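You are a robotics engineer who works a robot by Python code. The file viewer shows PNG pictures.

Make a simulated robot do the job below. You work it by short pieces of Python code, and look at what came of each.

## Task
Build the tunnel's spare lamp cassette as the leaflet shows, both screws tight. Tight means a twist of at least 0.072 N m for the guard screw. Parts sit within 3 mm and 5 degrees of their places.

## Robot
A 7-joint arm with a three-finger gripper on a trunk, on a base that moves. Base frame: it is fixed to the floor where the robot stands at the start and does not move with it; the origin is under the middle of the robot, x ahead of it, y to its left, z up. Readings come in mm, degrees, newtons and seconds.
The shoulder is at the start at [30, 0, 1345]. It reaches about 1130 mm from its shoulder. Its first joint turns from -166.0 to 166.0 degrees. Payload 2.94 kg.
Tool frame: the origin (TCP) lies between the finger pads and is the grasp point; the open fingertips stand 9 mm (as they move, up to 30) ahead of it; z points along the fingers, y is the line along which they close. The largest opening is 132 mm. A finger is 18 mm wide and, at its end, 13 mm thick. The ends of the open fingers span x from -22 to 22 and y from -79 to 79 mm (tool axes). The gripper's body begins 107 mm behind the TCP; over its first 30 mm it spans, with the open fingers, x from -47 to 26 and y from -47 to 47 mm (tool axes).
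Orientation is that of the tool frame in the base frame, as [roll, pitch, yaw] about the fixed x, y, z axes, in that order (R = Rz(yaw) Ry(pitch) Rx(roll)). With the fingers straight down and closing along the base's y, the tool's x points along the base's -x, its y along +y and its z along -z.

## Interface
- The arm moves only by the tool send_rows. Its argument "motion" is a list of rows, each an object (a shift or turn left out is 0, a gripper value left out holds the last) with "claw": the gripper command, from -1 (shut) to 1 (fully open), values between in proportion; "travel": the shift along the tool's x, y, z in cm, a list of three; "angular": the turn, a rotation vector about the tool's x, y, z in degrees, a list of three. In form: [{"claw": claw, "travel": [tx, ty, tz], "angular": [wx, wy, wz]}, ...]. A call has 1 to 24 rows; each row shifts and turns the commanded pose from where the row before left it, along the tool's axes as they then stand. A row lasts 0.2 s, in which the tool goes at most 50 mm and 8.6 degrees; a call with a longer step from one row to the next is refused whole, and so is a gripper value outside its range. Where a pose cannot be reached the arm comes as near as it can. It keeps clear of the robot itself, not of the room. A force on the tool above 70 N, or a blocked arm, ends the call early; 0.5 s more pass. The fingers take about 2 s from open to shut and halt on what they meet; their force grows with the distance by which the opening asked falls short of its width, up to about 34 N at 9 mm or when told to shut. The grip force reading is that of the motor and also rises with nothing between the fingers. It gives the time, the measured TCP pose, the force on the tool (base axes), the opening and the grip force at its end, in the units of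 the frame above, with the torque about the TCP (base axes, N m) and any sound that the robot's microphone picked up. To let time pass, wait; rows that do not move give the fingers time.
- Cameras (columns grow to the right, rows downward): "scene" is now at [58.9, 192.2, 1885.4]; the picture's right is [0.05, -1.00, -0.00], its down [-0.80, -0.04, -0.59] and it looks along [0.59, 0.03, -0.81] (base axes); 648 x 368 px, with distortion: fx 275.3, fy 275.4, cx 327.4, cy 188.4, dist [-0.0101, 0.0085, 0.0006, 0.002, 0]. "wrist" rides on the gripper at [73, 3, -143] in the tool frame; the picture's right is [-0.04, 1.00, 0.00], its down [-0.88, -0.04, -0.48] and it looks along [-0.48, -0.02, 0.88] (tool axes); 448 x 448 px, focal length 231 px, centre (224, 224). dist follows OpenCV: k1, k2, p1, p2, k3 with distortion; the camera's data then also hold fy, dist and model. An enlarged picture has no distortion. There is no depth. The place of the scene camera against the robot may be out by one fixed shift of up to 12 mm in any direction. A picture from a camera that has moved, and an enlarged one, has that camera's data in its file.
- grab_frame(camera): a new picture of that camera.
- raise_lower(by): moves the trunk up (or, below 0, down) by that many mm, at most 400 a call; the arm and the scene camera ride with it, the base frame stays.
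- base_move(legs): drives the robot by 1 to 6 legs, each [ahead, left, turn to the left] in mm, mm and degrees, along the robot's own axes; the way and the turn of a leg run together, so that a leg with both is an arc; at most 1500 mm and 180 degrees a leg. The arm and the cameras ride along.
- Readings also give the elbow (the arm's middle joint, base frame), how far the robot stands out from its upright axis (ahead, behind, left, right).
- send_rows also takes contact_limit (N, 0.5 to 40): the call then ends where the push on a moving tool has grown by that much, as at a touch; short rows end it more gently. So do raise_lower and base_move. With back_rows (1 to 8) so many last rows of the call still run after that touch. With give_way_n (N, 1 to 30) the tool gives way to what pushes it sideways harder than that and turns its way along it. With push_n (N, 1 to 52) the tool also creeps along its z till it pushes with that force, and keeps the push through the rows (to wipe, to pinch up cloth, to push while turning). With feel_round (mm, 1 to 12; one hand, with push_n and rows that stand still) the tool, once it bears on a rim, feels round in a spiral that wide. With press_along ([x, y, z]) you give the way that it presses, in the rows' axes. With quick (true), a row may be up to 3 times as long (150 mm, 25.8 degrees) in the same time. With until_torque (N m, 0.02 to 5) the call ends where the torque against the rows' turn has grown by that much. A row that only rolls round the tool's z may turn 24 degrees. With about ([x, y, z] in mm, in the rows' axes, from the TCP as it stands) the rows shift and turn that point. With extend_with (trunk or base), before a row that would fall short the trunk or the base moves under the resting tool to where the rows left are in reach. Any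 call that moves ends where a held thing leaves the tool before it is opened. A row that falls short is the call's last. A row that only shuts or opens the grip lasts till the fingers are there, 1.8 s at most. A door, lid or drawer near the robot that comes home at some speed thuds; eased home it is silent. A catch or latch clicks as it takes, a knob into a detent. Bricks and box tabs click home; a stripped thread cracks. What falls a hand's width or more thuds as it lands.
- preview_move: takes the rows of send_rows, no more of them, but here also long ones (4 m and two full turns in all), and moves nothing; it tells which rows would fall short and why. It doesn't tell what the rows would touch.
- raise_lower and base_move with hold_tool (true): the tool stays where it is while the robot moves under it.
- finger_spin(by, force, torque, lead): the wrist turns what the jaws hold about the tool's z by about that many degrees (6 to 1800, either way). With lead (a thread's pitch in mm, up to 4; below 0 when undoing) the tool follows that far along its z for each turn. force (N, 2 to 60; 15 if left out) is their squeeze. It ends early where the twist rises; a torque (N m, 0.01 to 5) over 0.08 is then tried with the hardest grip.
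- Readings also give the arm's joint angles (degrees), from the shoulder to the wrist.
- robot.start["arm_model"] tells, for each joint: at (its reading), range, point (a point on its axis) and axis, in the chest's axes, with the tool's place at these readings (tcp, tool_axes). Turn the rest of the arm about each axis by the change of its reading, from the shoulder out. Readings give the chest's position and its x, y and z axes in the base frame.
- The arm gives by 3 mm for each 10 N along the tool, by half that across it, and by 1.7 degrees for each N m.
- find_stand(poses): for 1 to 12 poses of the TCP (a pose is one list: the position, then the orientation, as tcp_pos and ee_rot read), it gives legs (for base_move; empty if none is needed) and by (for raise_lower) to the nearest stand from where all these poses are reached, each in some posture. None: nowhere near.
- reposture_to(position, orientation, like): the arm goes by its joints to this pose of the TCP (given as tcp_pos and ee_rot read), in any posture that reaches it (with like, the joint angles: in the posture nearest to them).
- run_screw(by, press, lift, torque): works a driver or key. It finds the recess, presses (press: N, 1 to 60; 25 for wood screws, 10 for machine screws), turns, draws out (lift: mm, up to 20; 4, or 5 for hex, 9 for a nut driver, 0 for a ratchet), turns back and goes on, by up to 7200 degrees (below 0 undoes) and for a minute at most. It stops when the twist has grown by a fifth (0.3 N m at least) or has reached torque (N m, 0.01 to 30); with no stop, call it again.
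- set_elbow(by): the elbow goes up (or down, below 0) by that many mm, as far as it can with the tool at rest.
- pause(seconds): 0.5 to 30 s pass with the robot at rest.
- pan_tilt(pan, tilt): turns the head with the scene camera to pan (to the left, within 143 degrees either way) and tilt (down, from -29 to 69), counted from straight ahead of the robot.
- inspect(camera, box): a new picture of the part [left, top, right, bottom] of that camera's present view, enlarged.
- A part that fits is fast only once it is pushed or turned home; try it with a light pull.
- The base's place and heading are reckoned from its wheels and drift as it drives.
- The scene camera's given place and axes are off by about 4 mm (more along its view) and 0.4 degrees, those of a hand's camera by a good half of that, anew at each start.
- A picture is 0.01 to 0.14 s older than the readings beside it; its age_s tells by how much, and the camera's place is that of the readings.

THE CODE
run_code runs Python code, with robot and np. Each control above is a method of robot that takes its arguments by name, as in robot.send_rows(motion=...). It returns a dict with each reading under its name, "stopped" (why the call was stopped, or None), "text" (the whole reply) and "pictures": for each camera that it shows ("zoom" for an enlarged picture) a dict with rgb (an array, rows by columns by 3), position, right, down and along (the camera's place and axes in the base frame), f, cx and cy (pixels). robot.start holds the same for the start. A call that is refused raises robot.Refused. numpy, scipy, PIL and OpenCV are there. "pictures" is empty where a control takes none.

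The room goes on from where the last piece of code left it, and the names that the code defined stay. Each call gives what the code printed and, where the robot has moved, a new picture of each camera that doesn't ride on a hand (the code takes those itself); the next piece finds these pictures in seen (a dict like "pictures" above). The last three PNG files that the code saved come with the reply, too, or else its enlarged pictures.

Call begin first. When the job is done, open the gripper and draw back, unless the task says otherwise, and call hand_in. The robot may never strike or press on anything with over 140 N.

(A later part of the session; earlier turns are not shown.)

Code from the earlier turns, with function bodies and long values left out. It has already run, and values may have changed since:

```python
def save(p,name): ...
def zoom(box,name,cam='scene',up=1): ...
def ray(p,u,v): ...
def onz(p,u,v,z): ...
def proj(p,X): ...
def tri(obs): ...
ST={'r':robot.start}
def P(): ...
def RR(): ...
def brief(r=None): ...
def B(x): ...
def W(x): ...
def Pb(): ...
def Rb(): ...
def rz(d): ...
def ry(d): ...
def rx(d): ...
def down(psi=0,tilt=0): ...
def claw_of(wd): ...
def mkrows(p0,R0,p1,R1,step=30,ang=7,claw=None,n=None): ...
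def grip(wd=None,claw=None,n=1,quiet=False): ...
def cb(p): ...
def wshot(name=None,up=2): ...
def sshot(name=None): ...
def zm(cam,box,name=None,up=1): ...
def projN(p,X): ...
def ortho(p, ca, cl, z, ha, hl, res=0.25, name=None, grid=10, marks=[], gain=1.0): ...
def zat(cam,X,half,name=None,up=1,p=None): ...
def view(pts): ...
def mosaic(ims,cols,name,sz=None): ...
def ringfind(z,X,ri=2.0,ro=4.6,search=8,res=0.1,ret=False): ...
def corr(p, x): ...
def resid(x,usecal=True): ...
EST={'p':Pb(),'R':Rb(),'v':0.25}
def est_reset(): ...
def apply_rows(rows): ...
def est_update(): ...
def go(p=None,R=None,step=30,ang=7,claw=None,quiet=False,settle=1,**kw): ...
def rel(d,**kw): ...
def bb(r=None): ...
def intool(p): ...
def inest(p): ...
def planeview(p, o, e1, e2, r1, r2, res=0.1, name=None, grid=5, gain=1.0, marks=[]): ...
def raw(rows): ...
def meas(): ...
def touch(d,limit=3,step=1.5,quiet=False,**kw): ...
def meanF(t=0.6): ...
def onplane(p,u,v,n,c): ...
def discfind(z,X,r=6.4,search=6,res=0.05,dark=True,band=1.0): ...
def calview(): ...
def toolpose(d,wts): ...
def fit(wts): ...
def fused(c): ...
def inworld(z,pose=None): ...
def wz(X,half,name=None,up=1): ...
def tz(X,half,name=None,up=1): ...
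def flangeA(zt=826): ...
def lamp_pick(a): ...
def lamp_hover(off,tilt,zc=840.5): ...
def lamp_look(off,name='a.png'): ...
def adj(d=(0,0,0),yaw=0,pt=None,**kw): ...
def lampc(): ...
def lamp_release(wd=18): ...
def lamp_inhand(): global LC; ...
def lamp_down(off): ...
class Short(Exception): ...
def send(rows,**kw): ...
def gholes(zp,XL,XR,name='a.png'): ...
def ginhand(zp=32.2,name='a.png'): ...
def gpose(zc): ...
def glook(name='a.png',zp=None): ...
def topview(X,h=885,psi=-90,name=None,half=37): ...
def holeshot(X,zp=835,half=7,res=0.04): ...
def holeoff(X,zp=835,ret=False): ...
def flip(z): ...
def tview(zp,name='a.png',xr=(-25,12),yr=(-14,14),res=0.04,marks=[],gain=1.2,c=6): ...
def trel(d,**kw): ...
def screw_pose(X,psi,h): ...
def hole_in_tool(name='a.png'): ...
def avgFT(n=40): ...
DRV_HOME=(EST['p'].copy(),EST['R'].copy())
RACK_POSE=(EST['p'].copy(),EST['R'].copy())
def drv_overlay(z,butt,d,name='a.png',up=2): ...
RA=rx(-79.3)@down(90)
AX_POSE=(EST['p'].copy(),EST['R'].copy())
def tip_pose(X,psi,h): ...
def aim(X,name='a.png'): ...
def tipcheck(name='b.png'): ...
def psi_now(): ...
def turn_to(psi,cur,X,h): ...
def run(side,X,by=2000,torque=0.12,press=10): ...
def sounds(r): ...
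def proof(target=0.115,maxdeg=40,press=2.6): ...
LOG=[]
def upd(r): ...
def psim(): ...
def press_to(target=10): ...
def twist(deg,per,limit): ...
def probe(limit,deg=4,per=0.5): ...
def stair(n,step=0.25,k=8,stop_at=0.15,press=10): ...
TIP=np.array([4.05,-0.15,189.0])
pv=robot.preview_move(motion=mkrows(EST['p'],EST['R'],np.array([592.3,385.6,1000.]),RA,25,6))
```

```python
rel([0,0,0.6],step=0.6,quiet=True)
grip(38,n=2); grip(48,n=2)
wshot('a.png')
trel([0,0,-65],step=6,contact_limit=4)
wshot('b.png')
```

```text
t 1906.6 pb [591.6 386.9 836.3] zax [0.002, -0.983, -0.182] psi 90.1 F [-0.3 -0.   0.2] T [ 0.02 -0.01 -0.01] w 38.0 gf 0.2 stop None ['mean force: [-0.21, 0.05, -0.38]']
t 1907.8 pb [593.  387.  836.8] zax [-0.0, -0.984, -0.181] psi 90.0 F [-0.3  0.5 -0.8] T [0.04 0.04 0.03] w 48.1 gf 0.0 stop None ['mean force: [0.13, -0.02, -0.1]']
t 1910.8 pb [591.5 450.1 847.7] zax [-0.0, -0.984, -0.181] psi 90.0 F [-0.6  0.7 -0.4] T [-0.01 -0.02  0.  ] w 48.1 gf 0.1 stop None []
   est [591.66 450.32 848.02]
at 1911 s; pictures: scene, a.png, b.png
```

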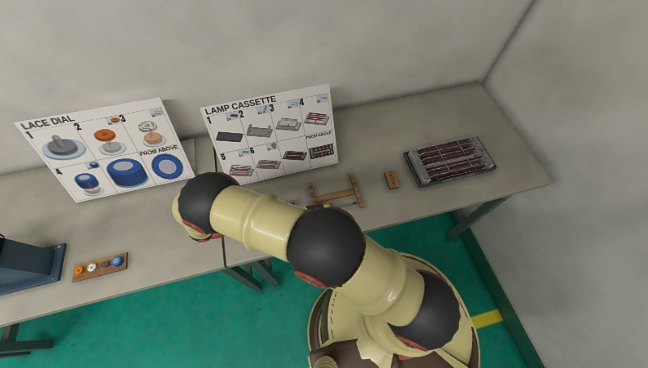

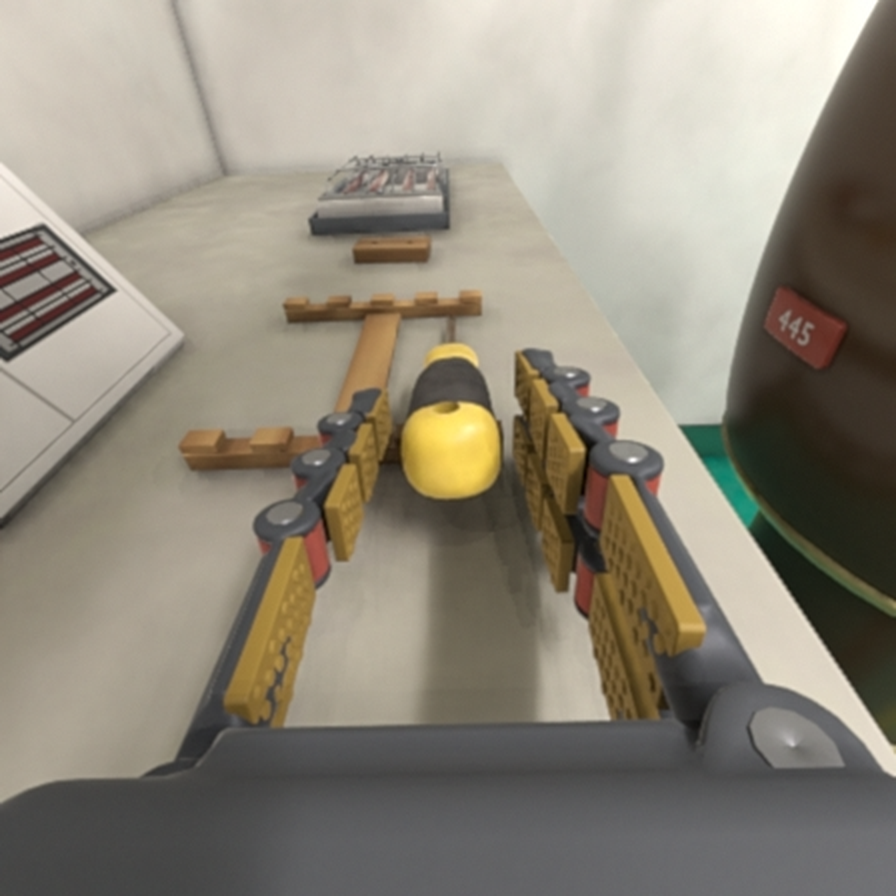

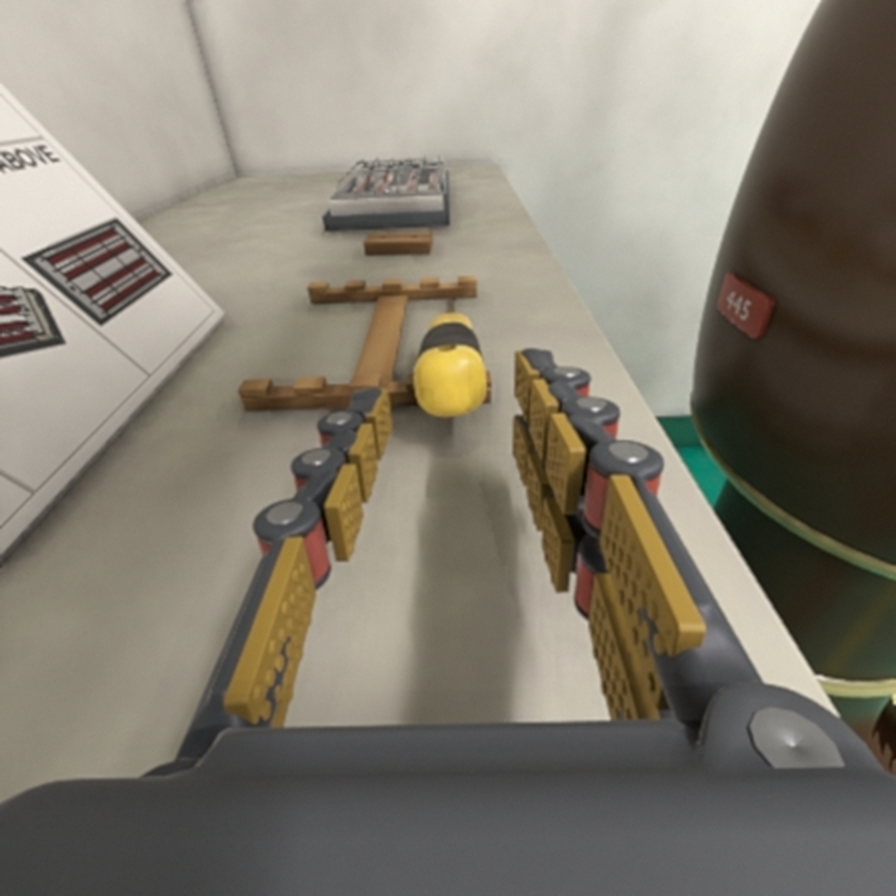

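```python
rel([0,0,120],step=20,quiet=True)
pr,Rr=RACK_POSE
go(pr+np.array([0,10,110.]),Rr,step=20,ang=6)
go(pr-Rr[:,2]*45,Rr,step=15,settle=2); grip(46)
print(ST['r']['joint angles'])
wshot('a.png')
z=wz([593,350,830],90); ortho(z,593,350,832,50,70,0.2,'b.png',grid=10,gain=1.1,marks=[pr[:2]])
```

```text
t 1916.5 pb [593.8 374.1 967.4] zax [0.007, 0.115, -0.993] psi 89.1 F [ 0.8 -0.4  1.2] T [-0.01 -0.01 -0.03] w 48.1 gf 0.0 stop None []
   est [593.83 374.17 967.15]
t 1918.1 pb [592.9 360.  902.1] zax [-0.002, 0.113, -0.994] psi 89.1 F [-0.1  0.   0. ] T [ 0.   -0.02  0.01] w 48.1 gf 0.1 stop None ['mean force: [0.01, -0.11, -0.19]']
   est [593.28 359.6  901.72]
t 1919.3 pb [594.6 359.3 900.6] zax [-0.005, 0.11, -0.994] psi 89.2 F [-0.2  0.4 -0.3] T [ 0.01  0.01 -0.01] w 46.3 gf 0.3 stop None ['mean force: [0.05, 0.03, 0.14]']
[-13.0, -0.6, 46.9, 109.5, 15.9, 23.6, -90.7]
at 1919 s; pictures: scene, a.png, b.png
```

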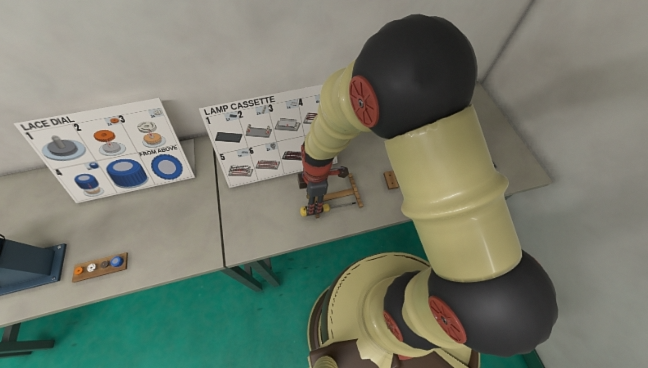

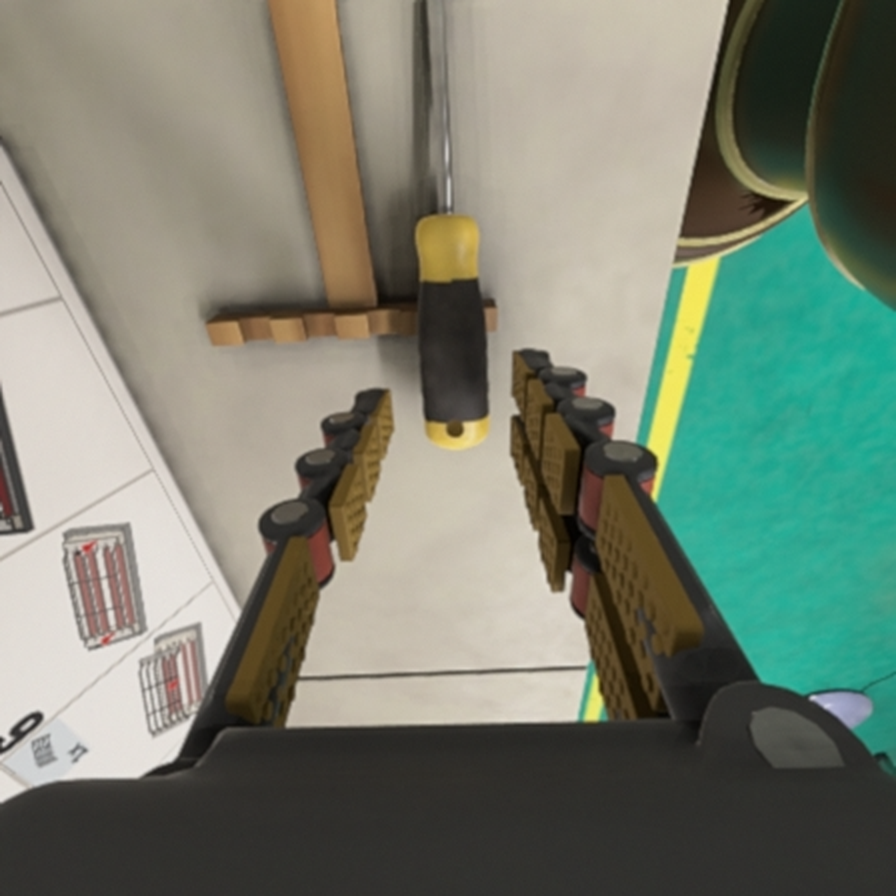

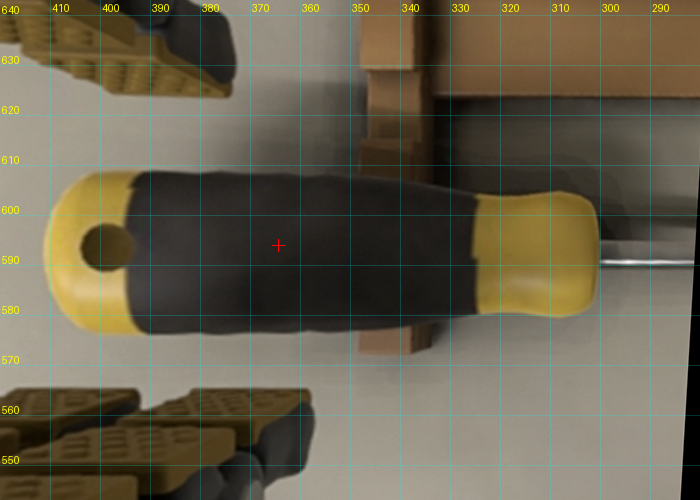

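```python
go(np.array([592.5,364.2,856.0]),Rr,step=5,contact_limit=4,settle=2)
grip(claw=-1,n=4)
wshot('a.png')
rel([0,0,12],step=2,quiet=True); rel([0,0,60],step=10,settle=2)
wshot('b.png'); zat('scene',[593,300,890],70,'c.png',1.2)
```

```text
t 1922.1 pb [592.2 362.2 855.7] zax [0.005, 0.115, -0.993] psi 89.2 F [-0.6 -0.2  1.2] T [ 0.01 -0.   -0.01] w 46.3 gf 0.0 stop None ['mean force: [-0.09, -0.15, -0.05]']
   est [592.35 363.33 855.87]
t 1924.1 pb [593.  364.2 854.9] zax [0.002, 0.113, -0.994] psi 89.0 F [-2.1  0.1  1.4] T [ 0.01  0.01 -0.03] w 32.5 gf 33.9 stop None ['mean force: [-0.94, -0.1, 1.3]']
t 1927.5 pb [592.8 362.8 928.2] zax [0.002, 0.113, -0.994] psi 89.1 F [-0.5  0.5 -1.4] T [ 0.05 -0.01 -0.02] w 32.5 gf 33.6 stop None ['mean force: [-0.16, -0.33, -0.59]']
   est [592.67 363.2  927.87]
at 1928 s; pictures: scene, a.png, b.png, c.png
```

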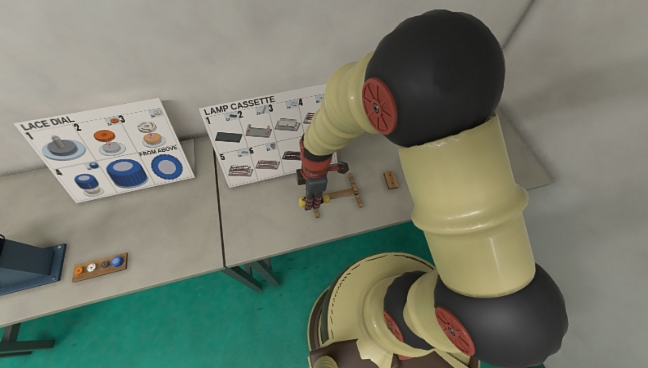

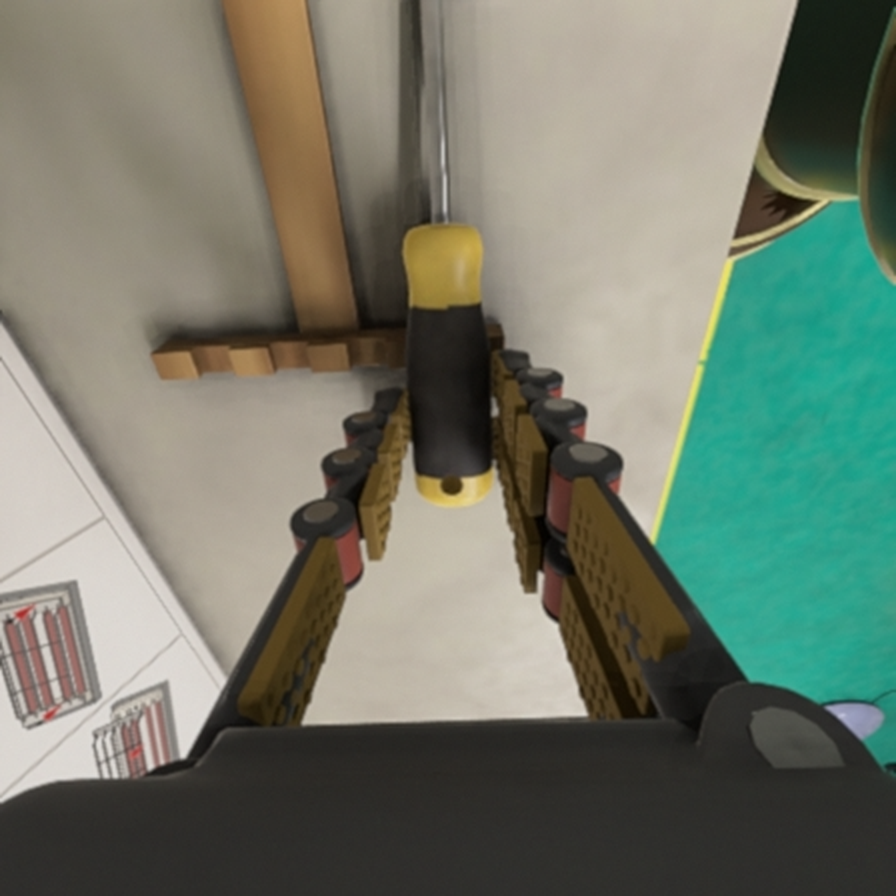

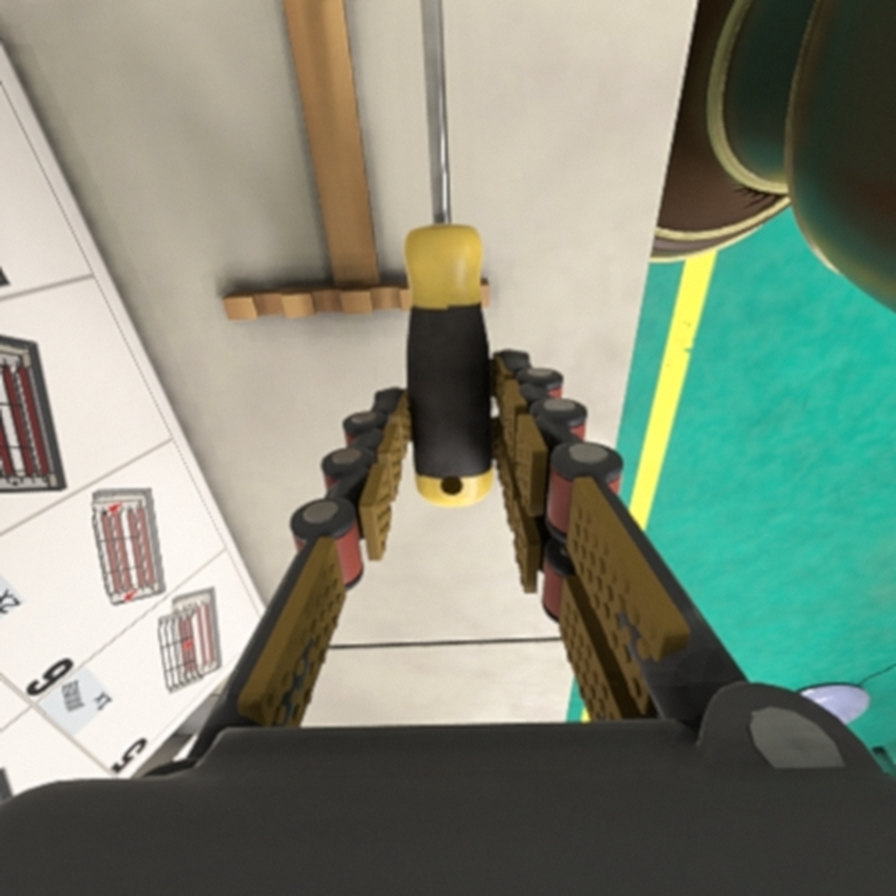

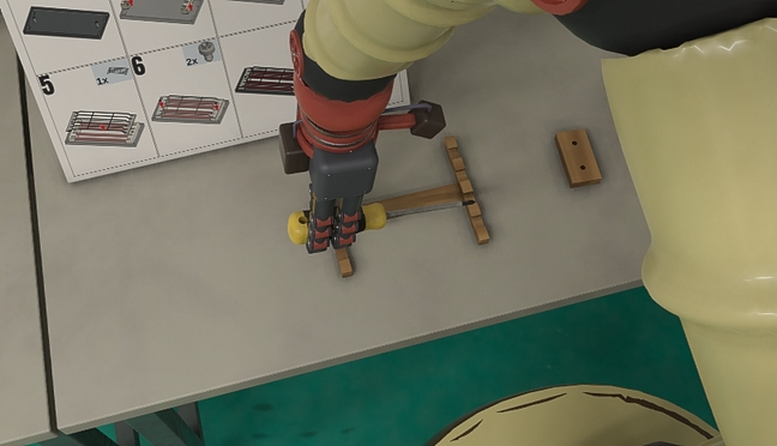

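```python
ph,Rh=DRV_HOME
go([600,60,960],Rh,step=25,quiet=True)
go([ph[0],ph[1]-4,960],Rh,step=25)
go([ph[0],ph[1]-4,856],Rh,step=12,contact_limit=4,settle=2)
wshot('a.png')
r=touch([0,0,-21],limit=2.5,step=1.0)
print(avgFT(6)); wshot('b.png')
```

```text
t 1935.2 pb [ 835.9 -103.2  959.3] zax [0.002, -0.003, -1.0] psi 91.2 F [-0.3  0.2 -1.3] T [0.04 0.02 0.01] w 32.5 gf 34.3 stop None []
   est [ 836.02 -102.94  959.51]
t 1940.0 pb [ 836.4 -103.6  855.7] zax [0.002, -0.003, -1.0] psi 91.2 F [ 0.1  0.8 -0.8] T [ 0.04 -0.02  0.  ] w 32.5 gf 34.0 stop None ['mean force: [0.05, -0.09, -1.1]']
   est [ 836.39 -103.03  855.83]
t 1944.4 pb [ 837.2 -103.2  839.9] zax [0.002, -0.005, -1.0] psi 91.2 F [-0.3 -0.6  0.7] T [-0.01 -0.04 -0.03] w 32.5 gf 34.0 stop stopped in row 20: the force on the tool changed by as much as was asked; the commanded pose now lies on the row's line, as far along as the tool got ["stopped in row 20: the force on the tool changed by as much as was asked; the commanded pose now lies on the row's line, as far along as the tool got"]
(array([0.34, 0.11, 0.37]), array([ 0.03, -0.01,  0.01]))
at 1946 s; pictures: scene, a.png, b.png
```

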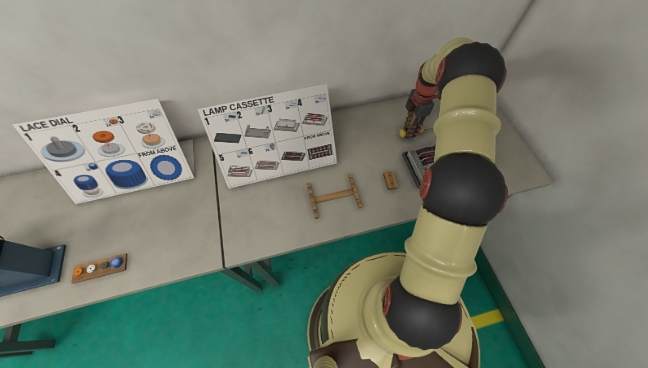

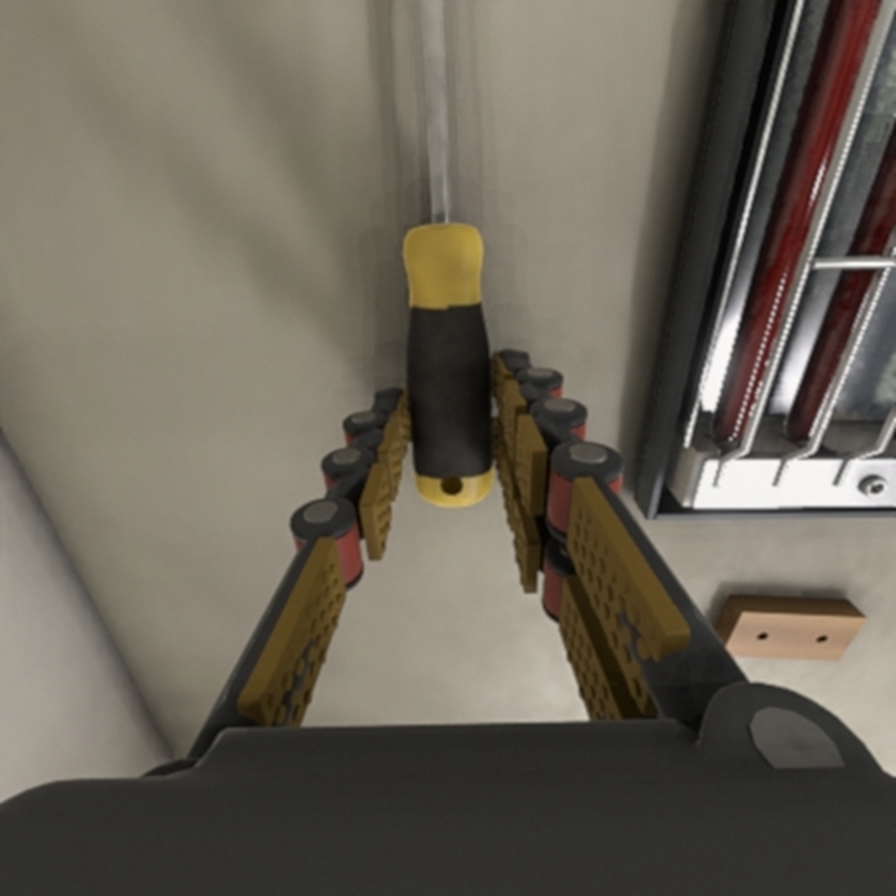

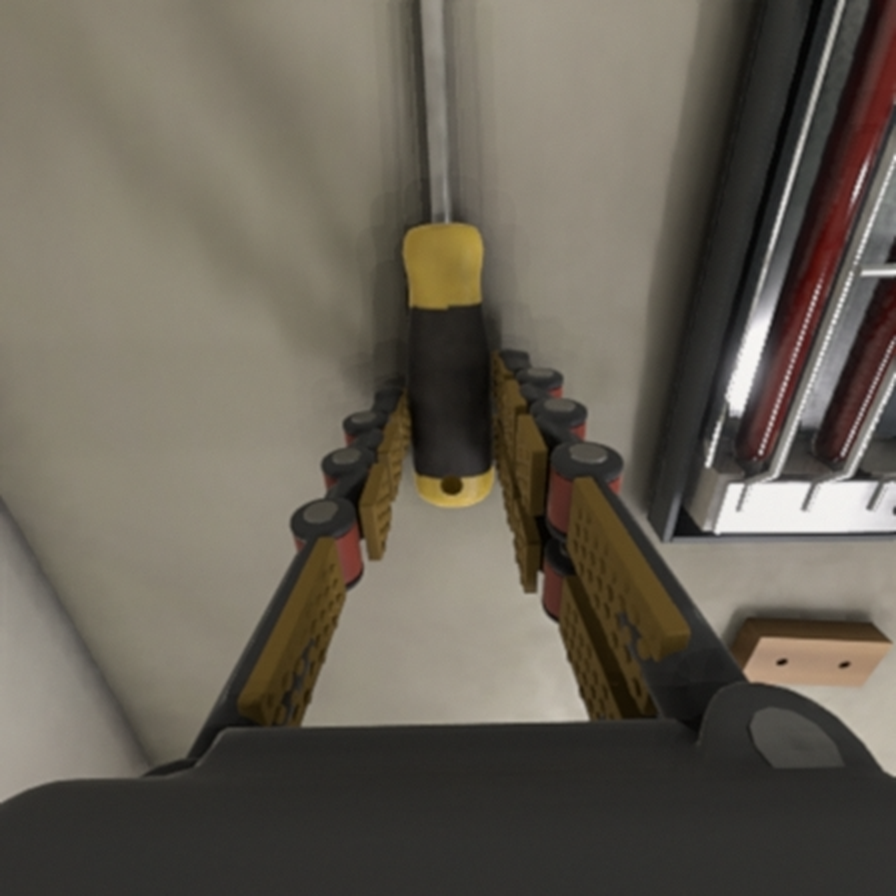

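```python
grip(37,n=4); grip(48,n=5)
wshot('a.png')
rel([0,0,40],step=6,quiet=True); rel([0,0,110],step=20,settle=2)
upd(robot.pause(seconds=3))
wshot('b.png')
z=wshot('b.png')
pw=robot.grab_frame(camera='wrist')['pictures']['wrist']
print(type(z))
```

```text
t 1947.7 pb [ 837.4 -103.7  839.8] zax [0.0, -0.003, -1.0] psi 91.8 F [-0.3  0.1 -0.2] T [0.03 0.01 0.  ] w 37.2 gf 0.1 stop None ['mean force: [0.06, 0.01, 0.08]']
t 1949.7 pb [ 837.7 -103.4  839.8] zax [0.0, -0.002, -1.0] psi 91.8 F [-0.7 -0.4  0. ] T [ 0.02  0.   -0.01] w 48.1 gf 0.0 stop None ['mean force: [-0.25, -0.16, 0.15]']
t 1953.5 pb [ 835.7 -104.2  988.1] zax [0.0, -0.002, -1.0] psi 91.8 F [ 0.4 -0.1 -0.3] T [0.02 0.   0.02] w 48.1 gf 0.1 stop None ['mean force: [-0.42, 0.44, 0.42]']
   est [ 836.56 -103.72  988.96]
<class 'dict'>
at 1956 s; pictures: scene, a.png, b.png
```

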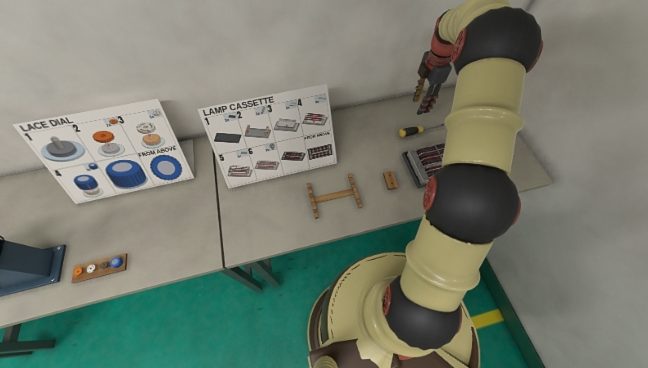

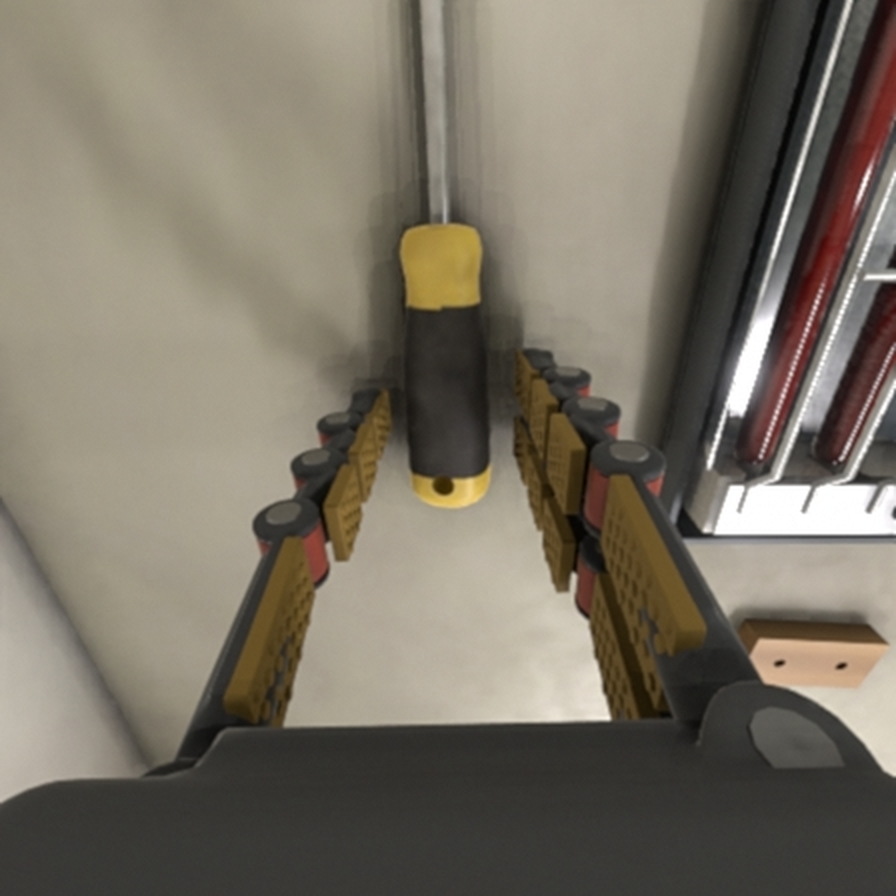

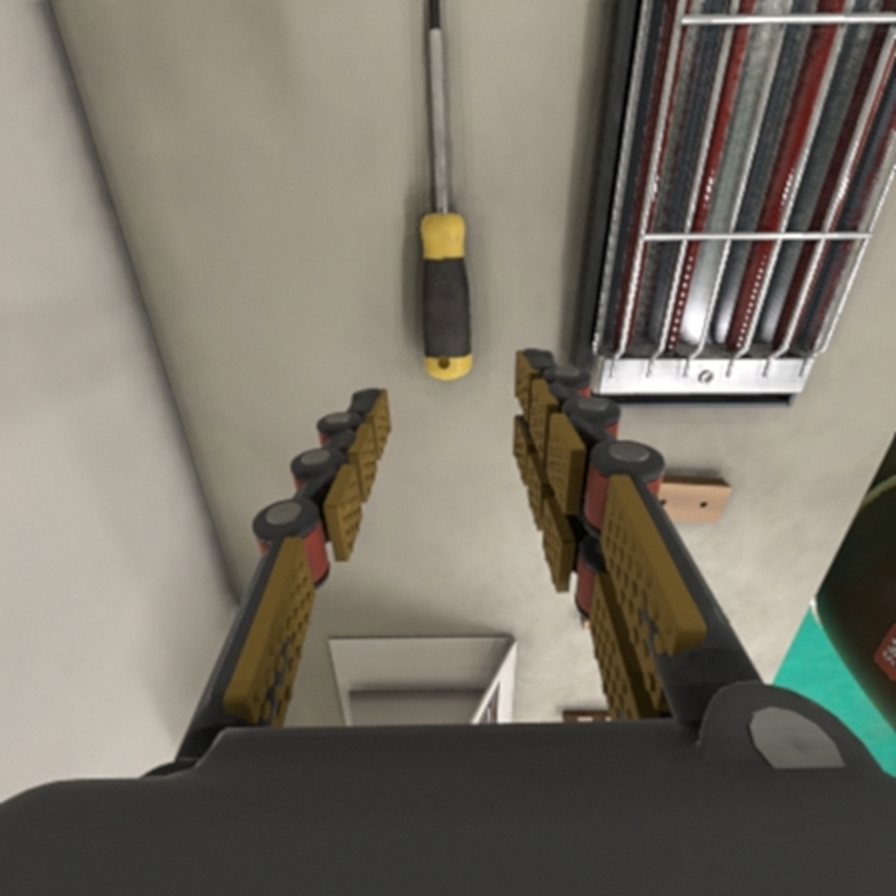

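```python
grip(claw=1,n=2)
go([668,-180,930],down(0),step=20,settle=2)
print(ST['r']['joint angles'])
z=wshot('a.png')
ortho(z,700,-200,835,170,190,0.4,'b.png',grid=20,gain=1.1)
```

```text
t 1958.4 pb [ 835.5 -104.1  988.4] zax [-0.002, -0.005, -1.0] psi 91.8 F [-0.1  0.4  0.2] T [-0.02  0.01  0.03] w 131.9 gf 0.0 stop None ['mean force: [0.18, 0.09, -0.02]']
t 1961.8 pb [ 667.2 -178.9  929. ] zax [-0.002, -0.002, -1.0] psi -0.2 F [ 0.1 -0.   0. ] T [-0.01  0.01  0.01] w 131.9 gf 0.1 stop None ['mean force: [-0.18, -0.4, -0.32]']
   est [ 667.41 -179.15  929.25]
[42.3, 23.7, 33.8, 78.7, 0.0, 43.4, -42.2]
at 1962 s; pictures: scene, a.png, b.png
```

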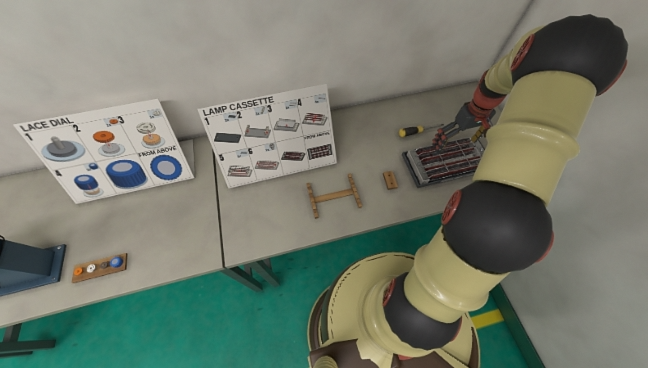

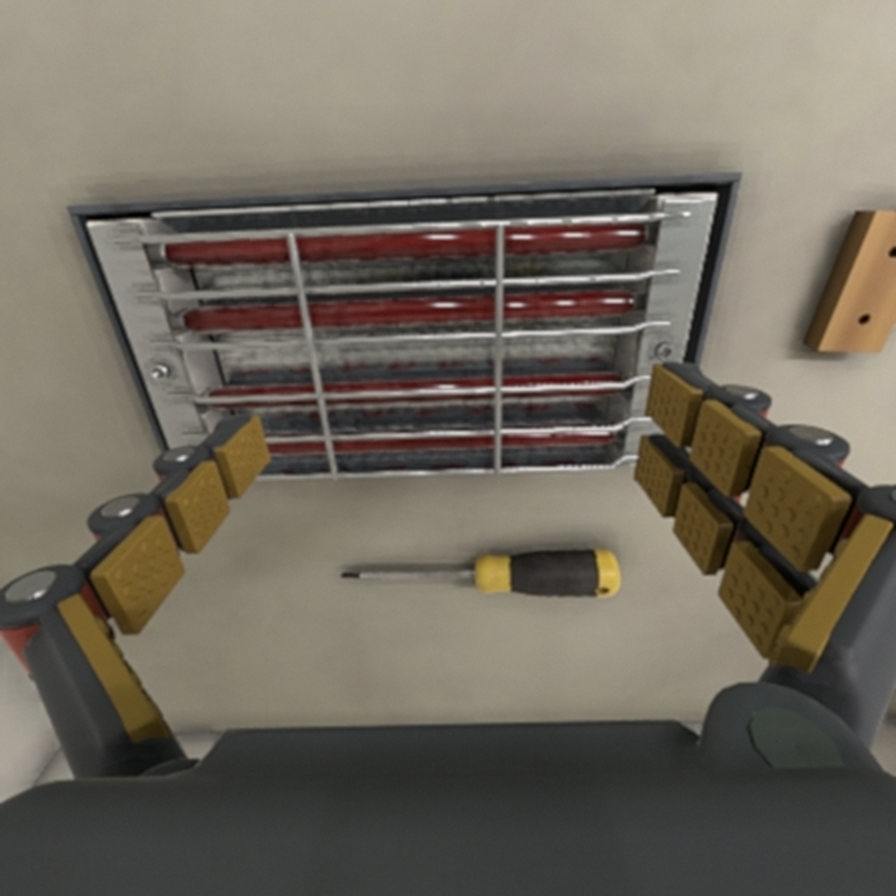

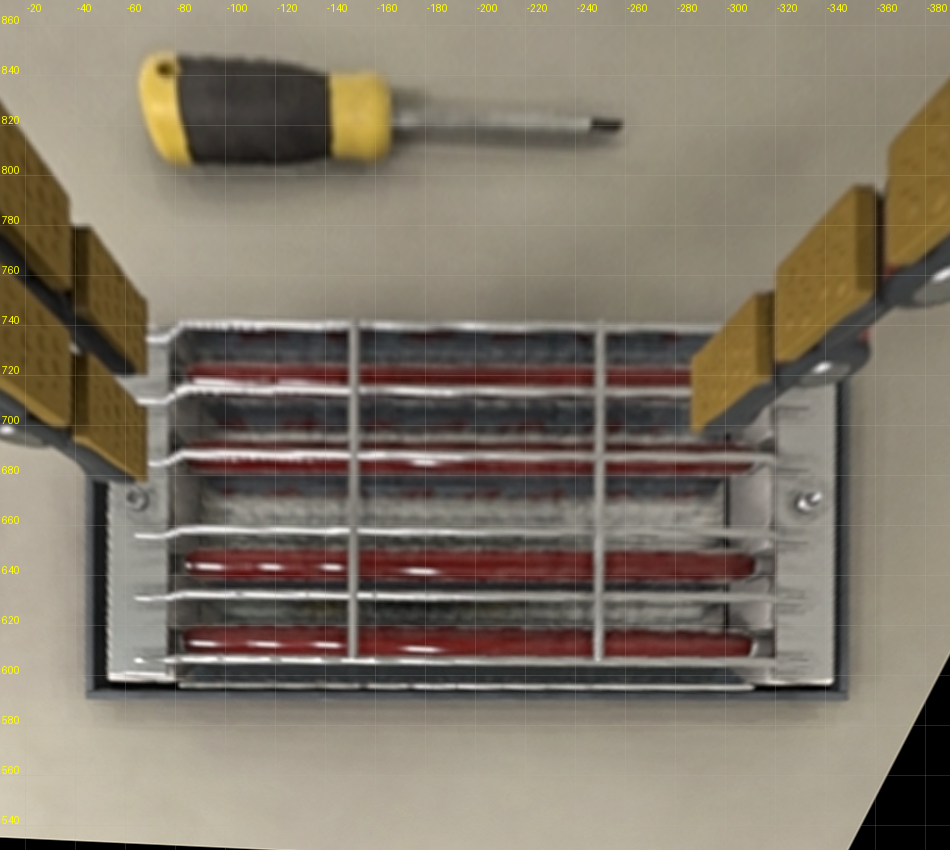

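```python
rel([0,0,70],step=20,quiet=True)
grip(20,quiet=True)
go([540,-100,1000],down(90),step=25,quiet=True)
RV=rx(-85)@down(90)
go([520,-200,1000],RV,step=20,ang=6)
print(ST['r']['joint angles'])
go([520,-200,872],RV,step=12,contact_limit=4,settle=2)
wshot('a.png')
zat('wrist',[667.6,-330.6,837],20,'b.png',2)
```

```text
t 1972.5 pb [ 520.5 -199.2  999.8] zax [0.002, -0.996, -0.089] psi 90.1 F [-0.4 -0.6 -0.3] T [-0.02 -0.   -0.01] w 19.7 gf 0.0 stop None []
   est [ 520.35 -199.43  999.86]
[28.9, -6.5, 86.1, 84.7, -116.8, 77.5, -13.6]
t 1978.2 pb [ 519.5 -200.9  872.3] zax [-0.0, -0.996, -0.089] psi 90.0 F [-0.5  0.5 -1.1] T [-0.02 -0.03  0.02] w 19.7 gf 0.1 stop None ['mean force: [0.11, -0.07, 0.15]']
   est [ 519.68 -200.52  872.18]
at 1978 s; pictures: scene, a.png, b.png
```

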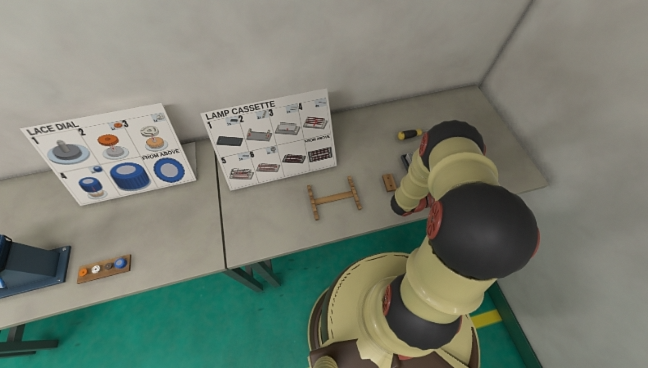

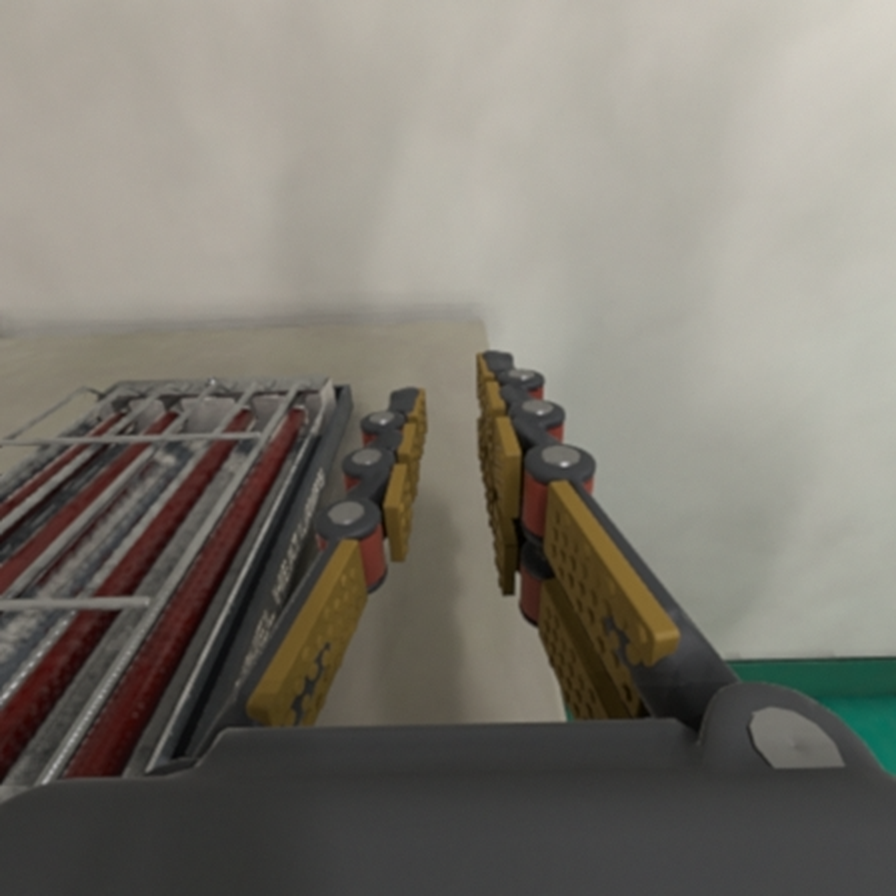

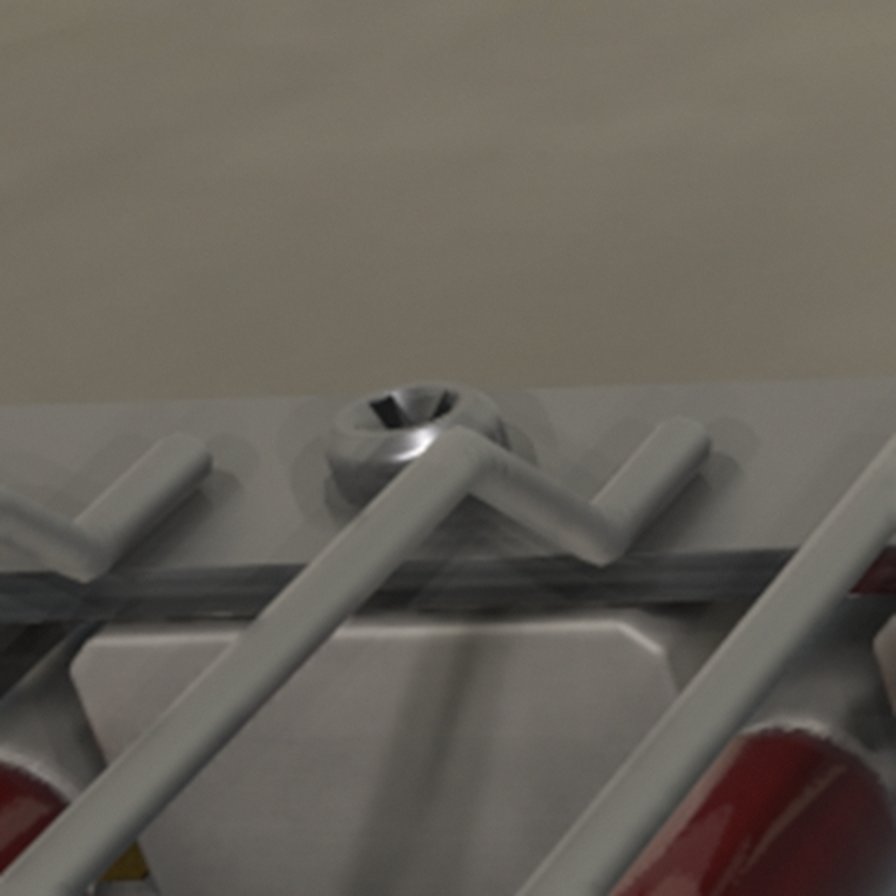

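```python
go([520,-245,872],RV,step=10,contact_limit=4,settle=2,quiet=True)
zat('wrist',[667.6,-330.6,837],20,'a.png',1.4)
go([520,-245,900],RV,step=10,settle=1,quiet=True)
go([530,60,900],RV,step=20,settle=1,quiet=True)
go([530,60,872],RV,step=10,contact_limit=4,settle=2)
zat('wrist',[668.1,-70.4,837],20,'b.png',1.4); wshot('c.png',1)
```

```text
t 1988.1 pb [530.1  60.2 873.8] zax [-0.002, -0.996, -0.087] psi 89.9 F [-0.2  0.4 -0.5] T [ 0.02 -0.01 -0.02] w 19.7 gf 0.0 stop None ['mean force: [0.74, 0.26, -0.14]']
   est [530.04  60.08 872.82]
at 1988 s; pictures: scene, a.png, b.png, c.png
```

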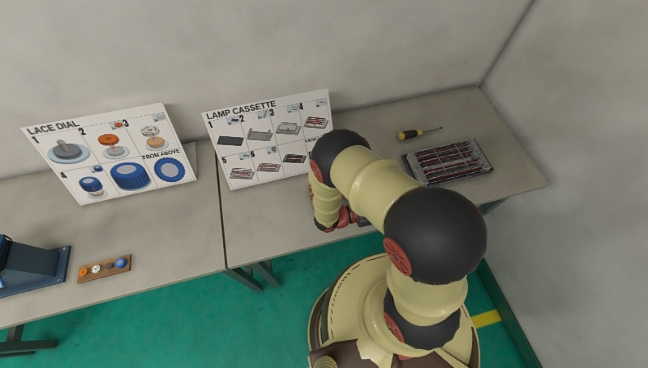

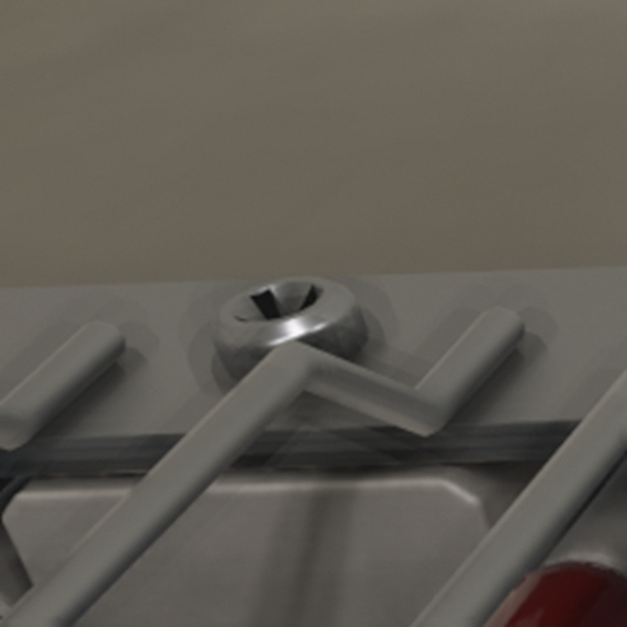

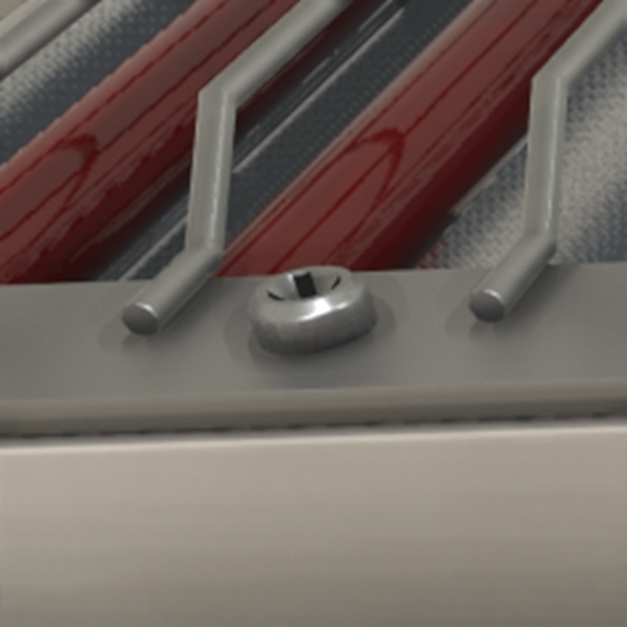

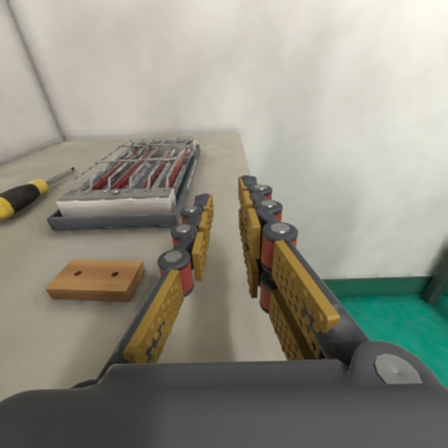

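```python
go([530,60,1050],RV,step=20,quiet=True)
go([560,330,1120],down(90),step=25,ang=6)
grip(claw=1,n=2)
print(ST['r']['joint angles'])
zat('scene',[720,-170,820],55,'a.png',1.3)
go([540,100,1150],down(90),step=25)
zat('scene',[800,420,900],62,'b.png',1.3)
print(LOG[-5:])
```

```text
t 1994.1 pb [ 559.7  330.9 1121.6] zax [-0.002, 0.007, -1.0] psi 90.0 F [ 0.4 -0.7  0. ] T [ 0.04 -0.03 -0.02] w 19.7 gf 0.1 stop None []
   est [ 559.74  330.7  1121.24]
t 1996.5 pb [ 559.4  330.6 1121.9] zax [-0.005, -0.0, -1.0] psi 90.1 F [ 0.1 -0.7  1.1] T [ 0.   -0.02  0.05] w 132.1 gf 0.1 stop None ['mean force: [0.06, 0.03, 0.12]']
[-14.1, -30.1, 48.4, 106.0, 0.1, 55.8, -76.1]
t 1999.2 pb [ 538.3   98.2 1151.6] zax [-0.005, 0.002, -1.0] psi 90.1 F [ 0.1 -0.   1. ] T [-0.01 -0.02 -0.01] w 132.1 gf 0.2 stop None []
   est [ 538.84   98.78 1151.09]
[]
at 1999 s; pictures: scene, a.png, b.png
```

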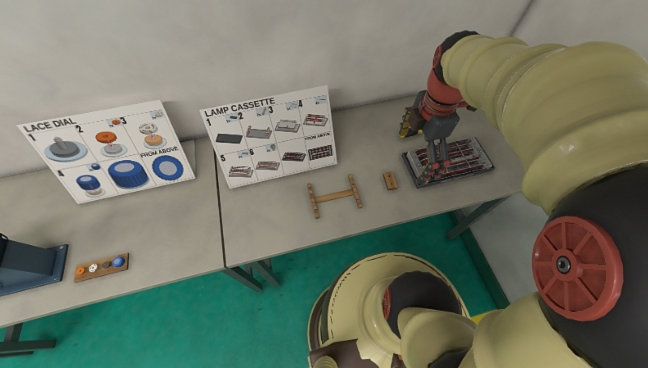

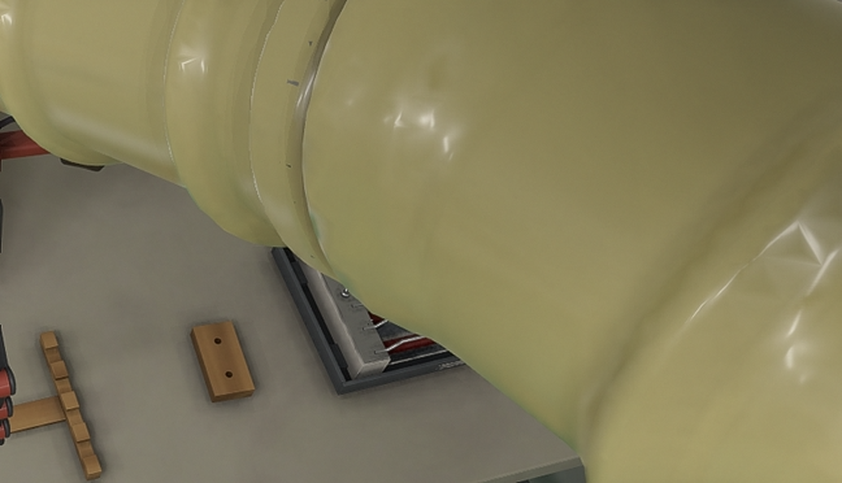

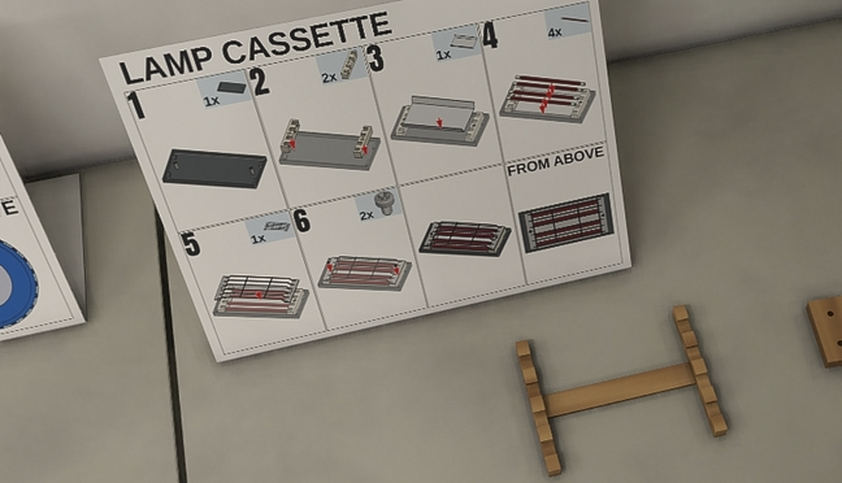

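```python
go([560,-150,1100],down(0),step=25,ang=6,settle=2)
z=wz([700,-190,830],95,'a.png',1)
wshot('b.png'); print(ST['r']['gripper_width'],LOG)
```

```text
t 2003.6 pb [ 560.7 -150.7 1099.5] zax [0.007, -0.002, -1.0] psi -0.2 F [-0.2  0.5 -0.4] T [-0.02 -0.   -0.01] w 132.1 gf 0.1 stop None ['mean force: [0.08, -0.32, -0.12]']
   est [ 560.56 -150.52 1099.61]
132.1 []
at 2004 s; pictures: scene, a.png, b.png
```

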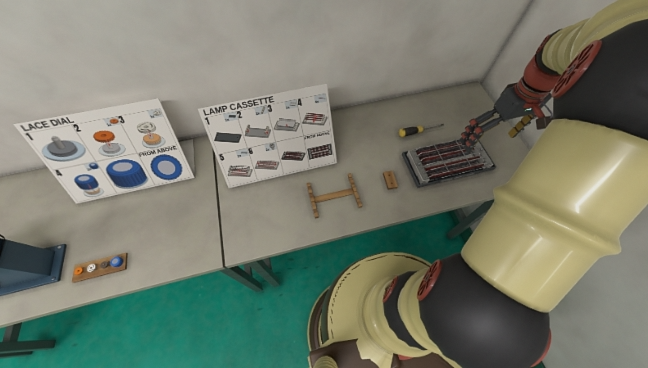

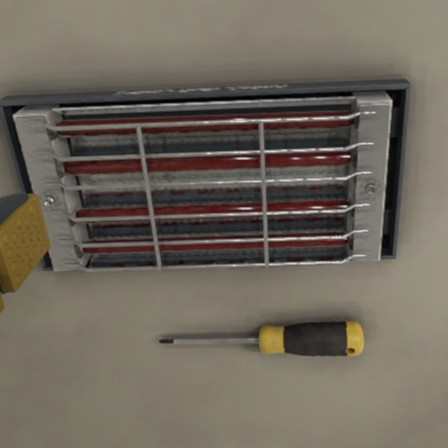

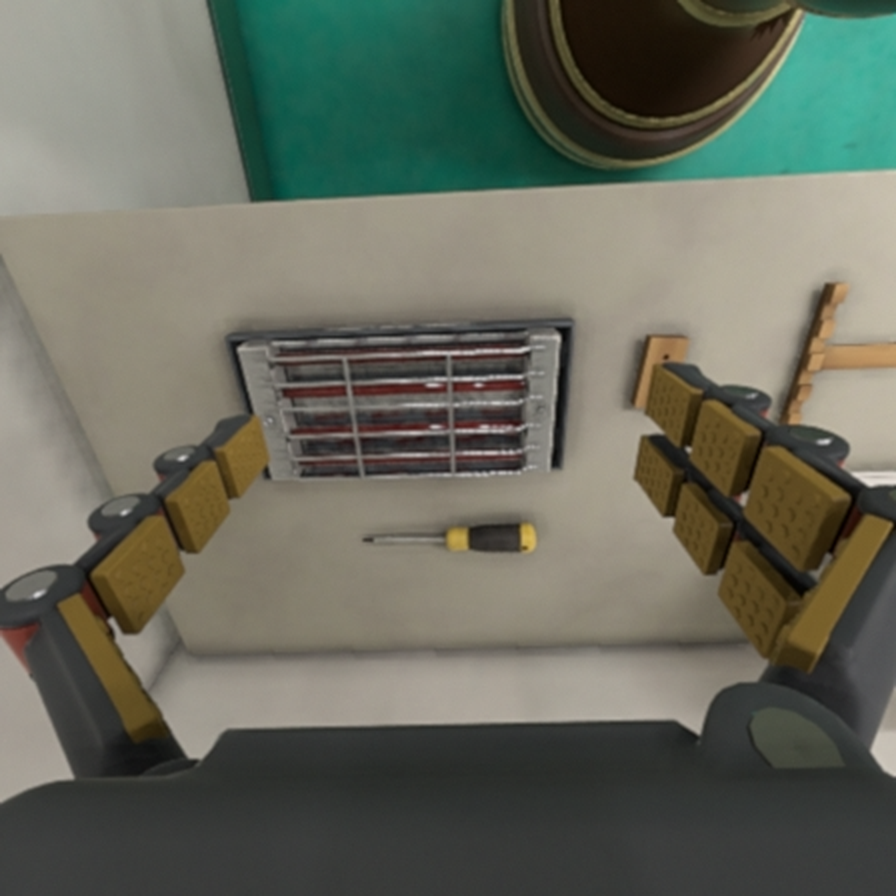

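Request:
hand_in()

```text
Handed in.
```

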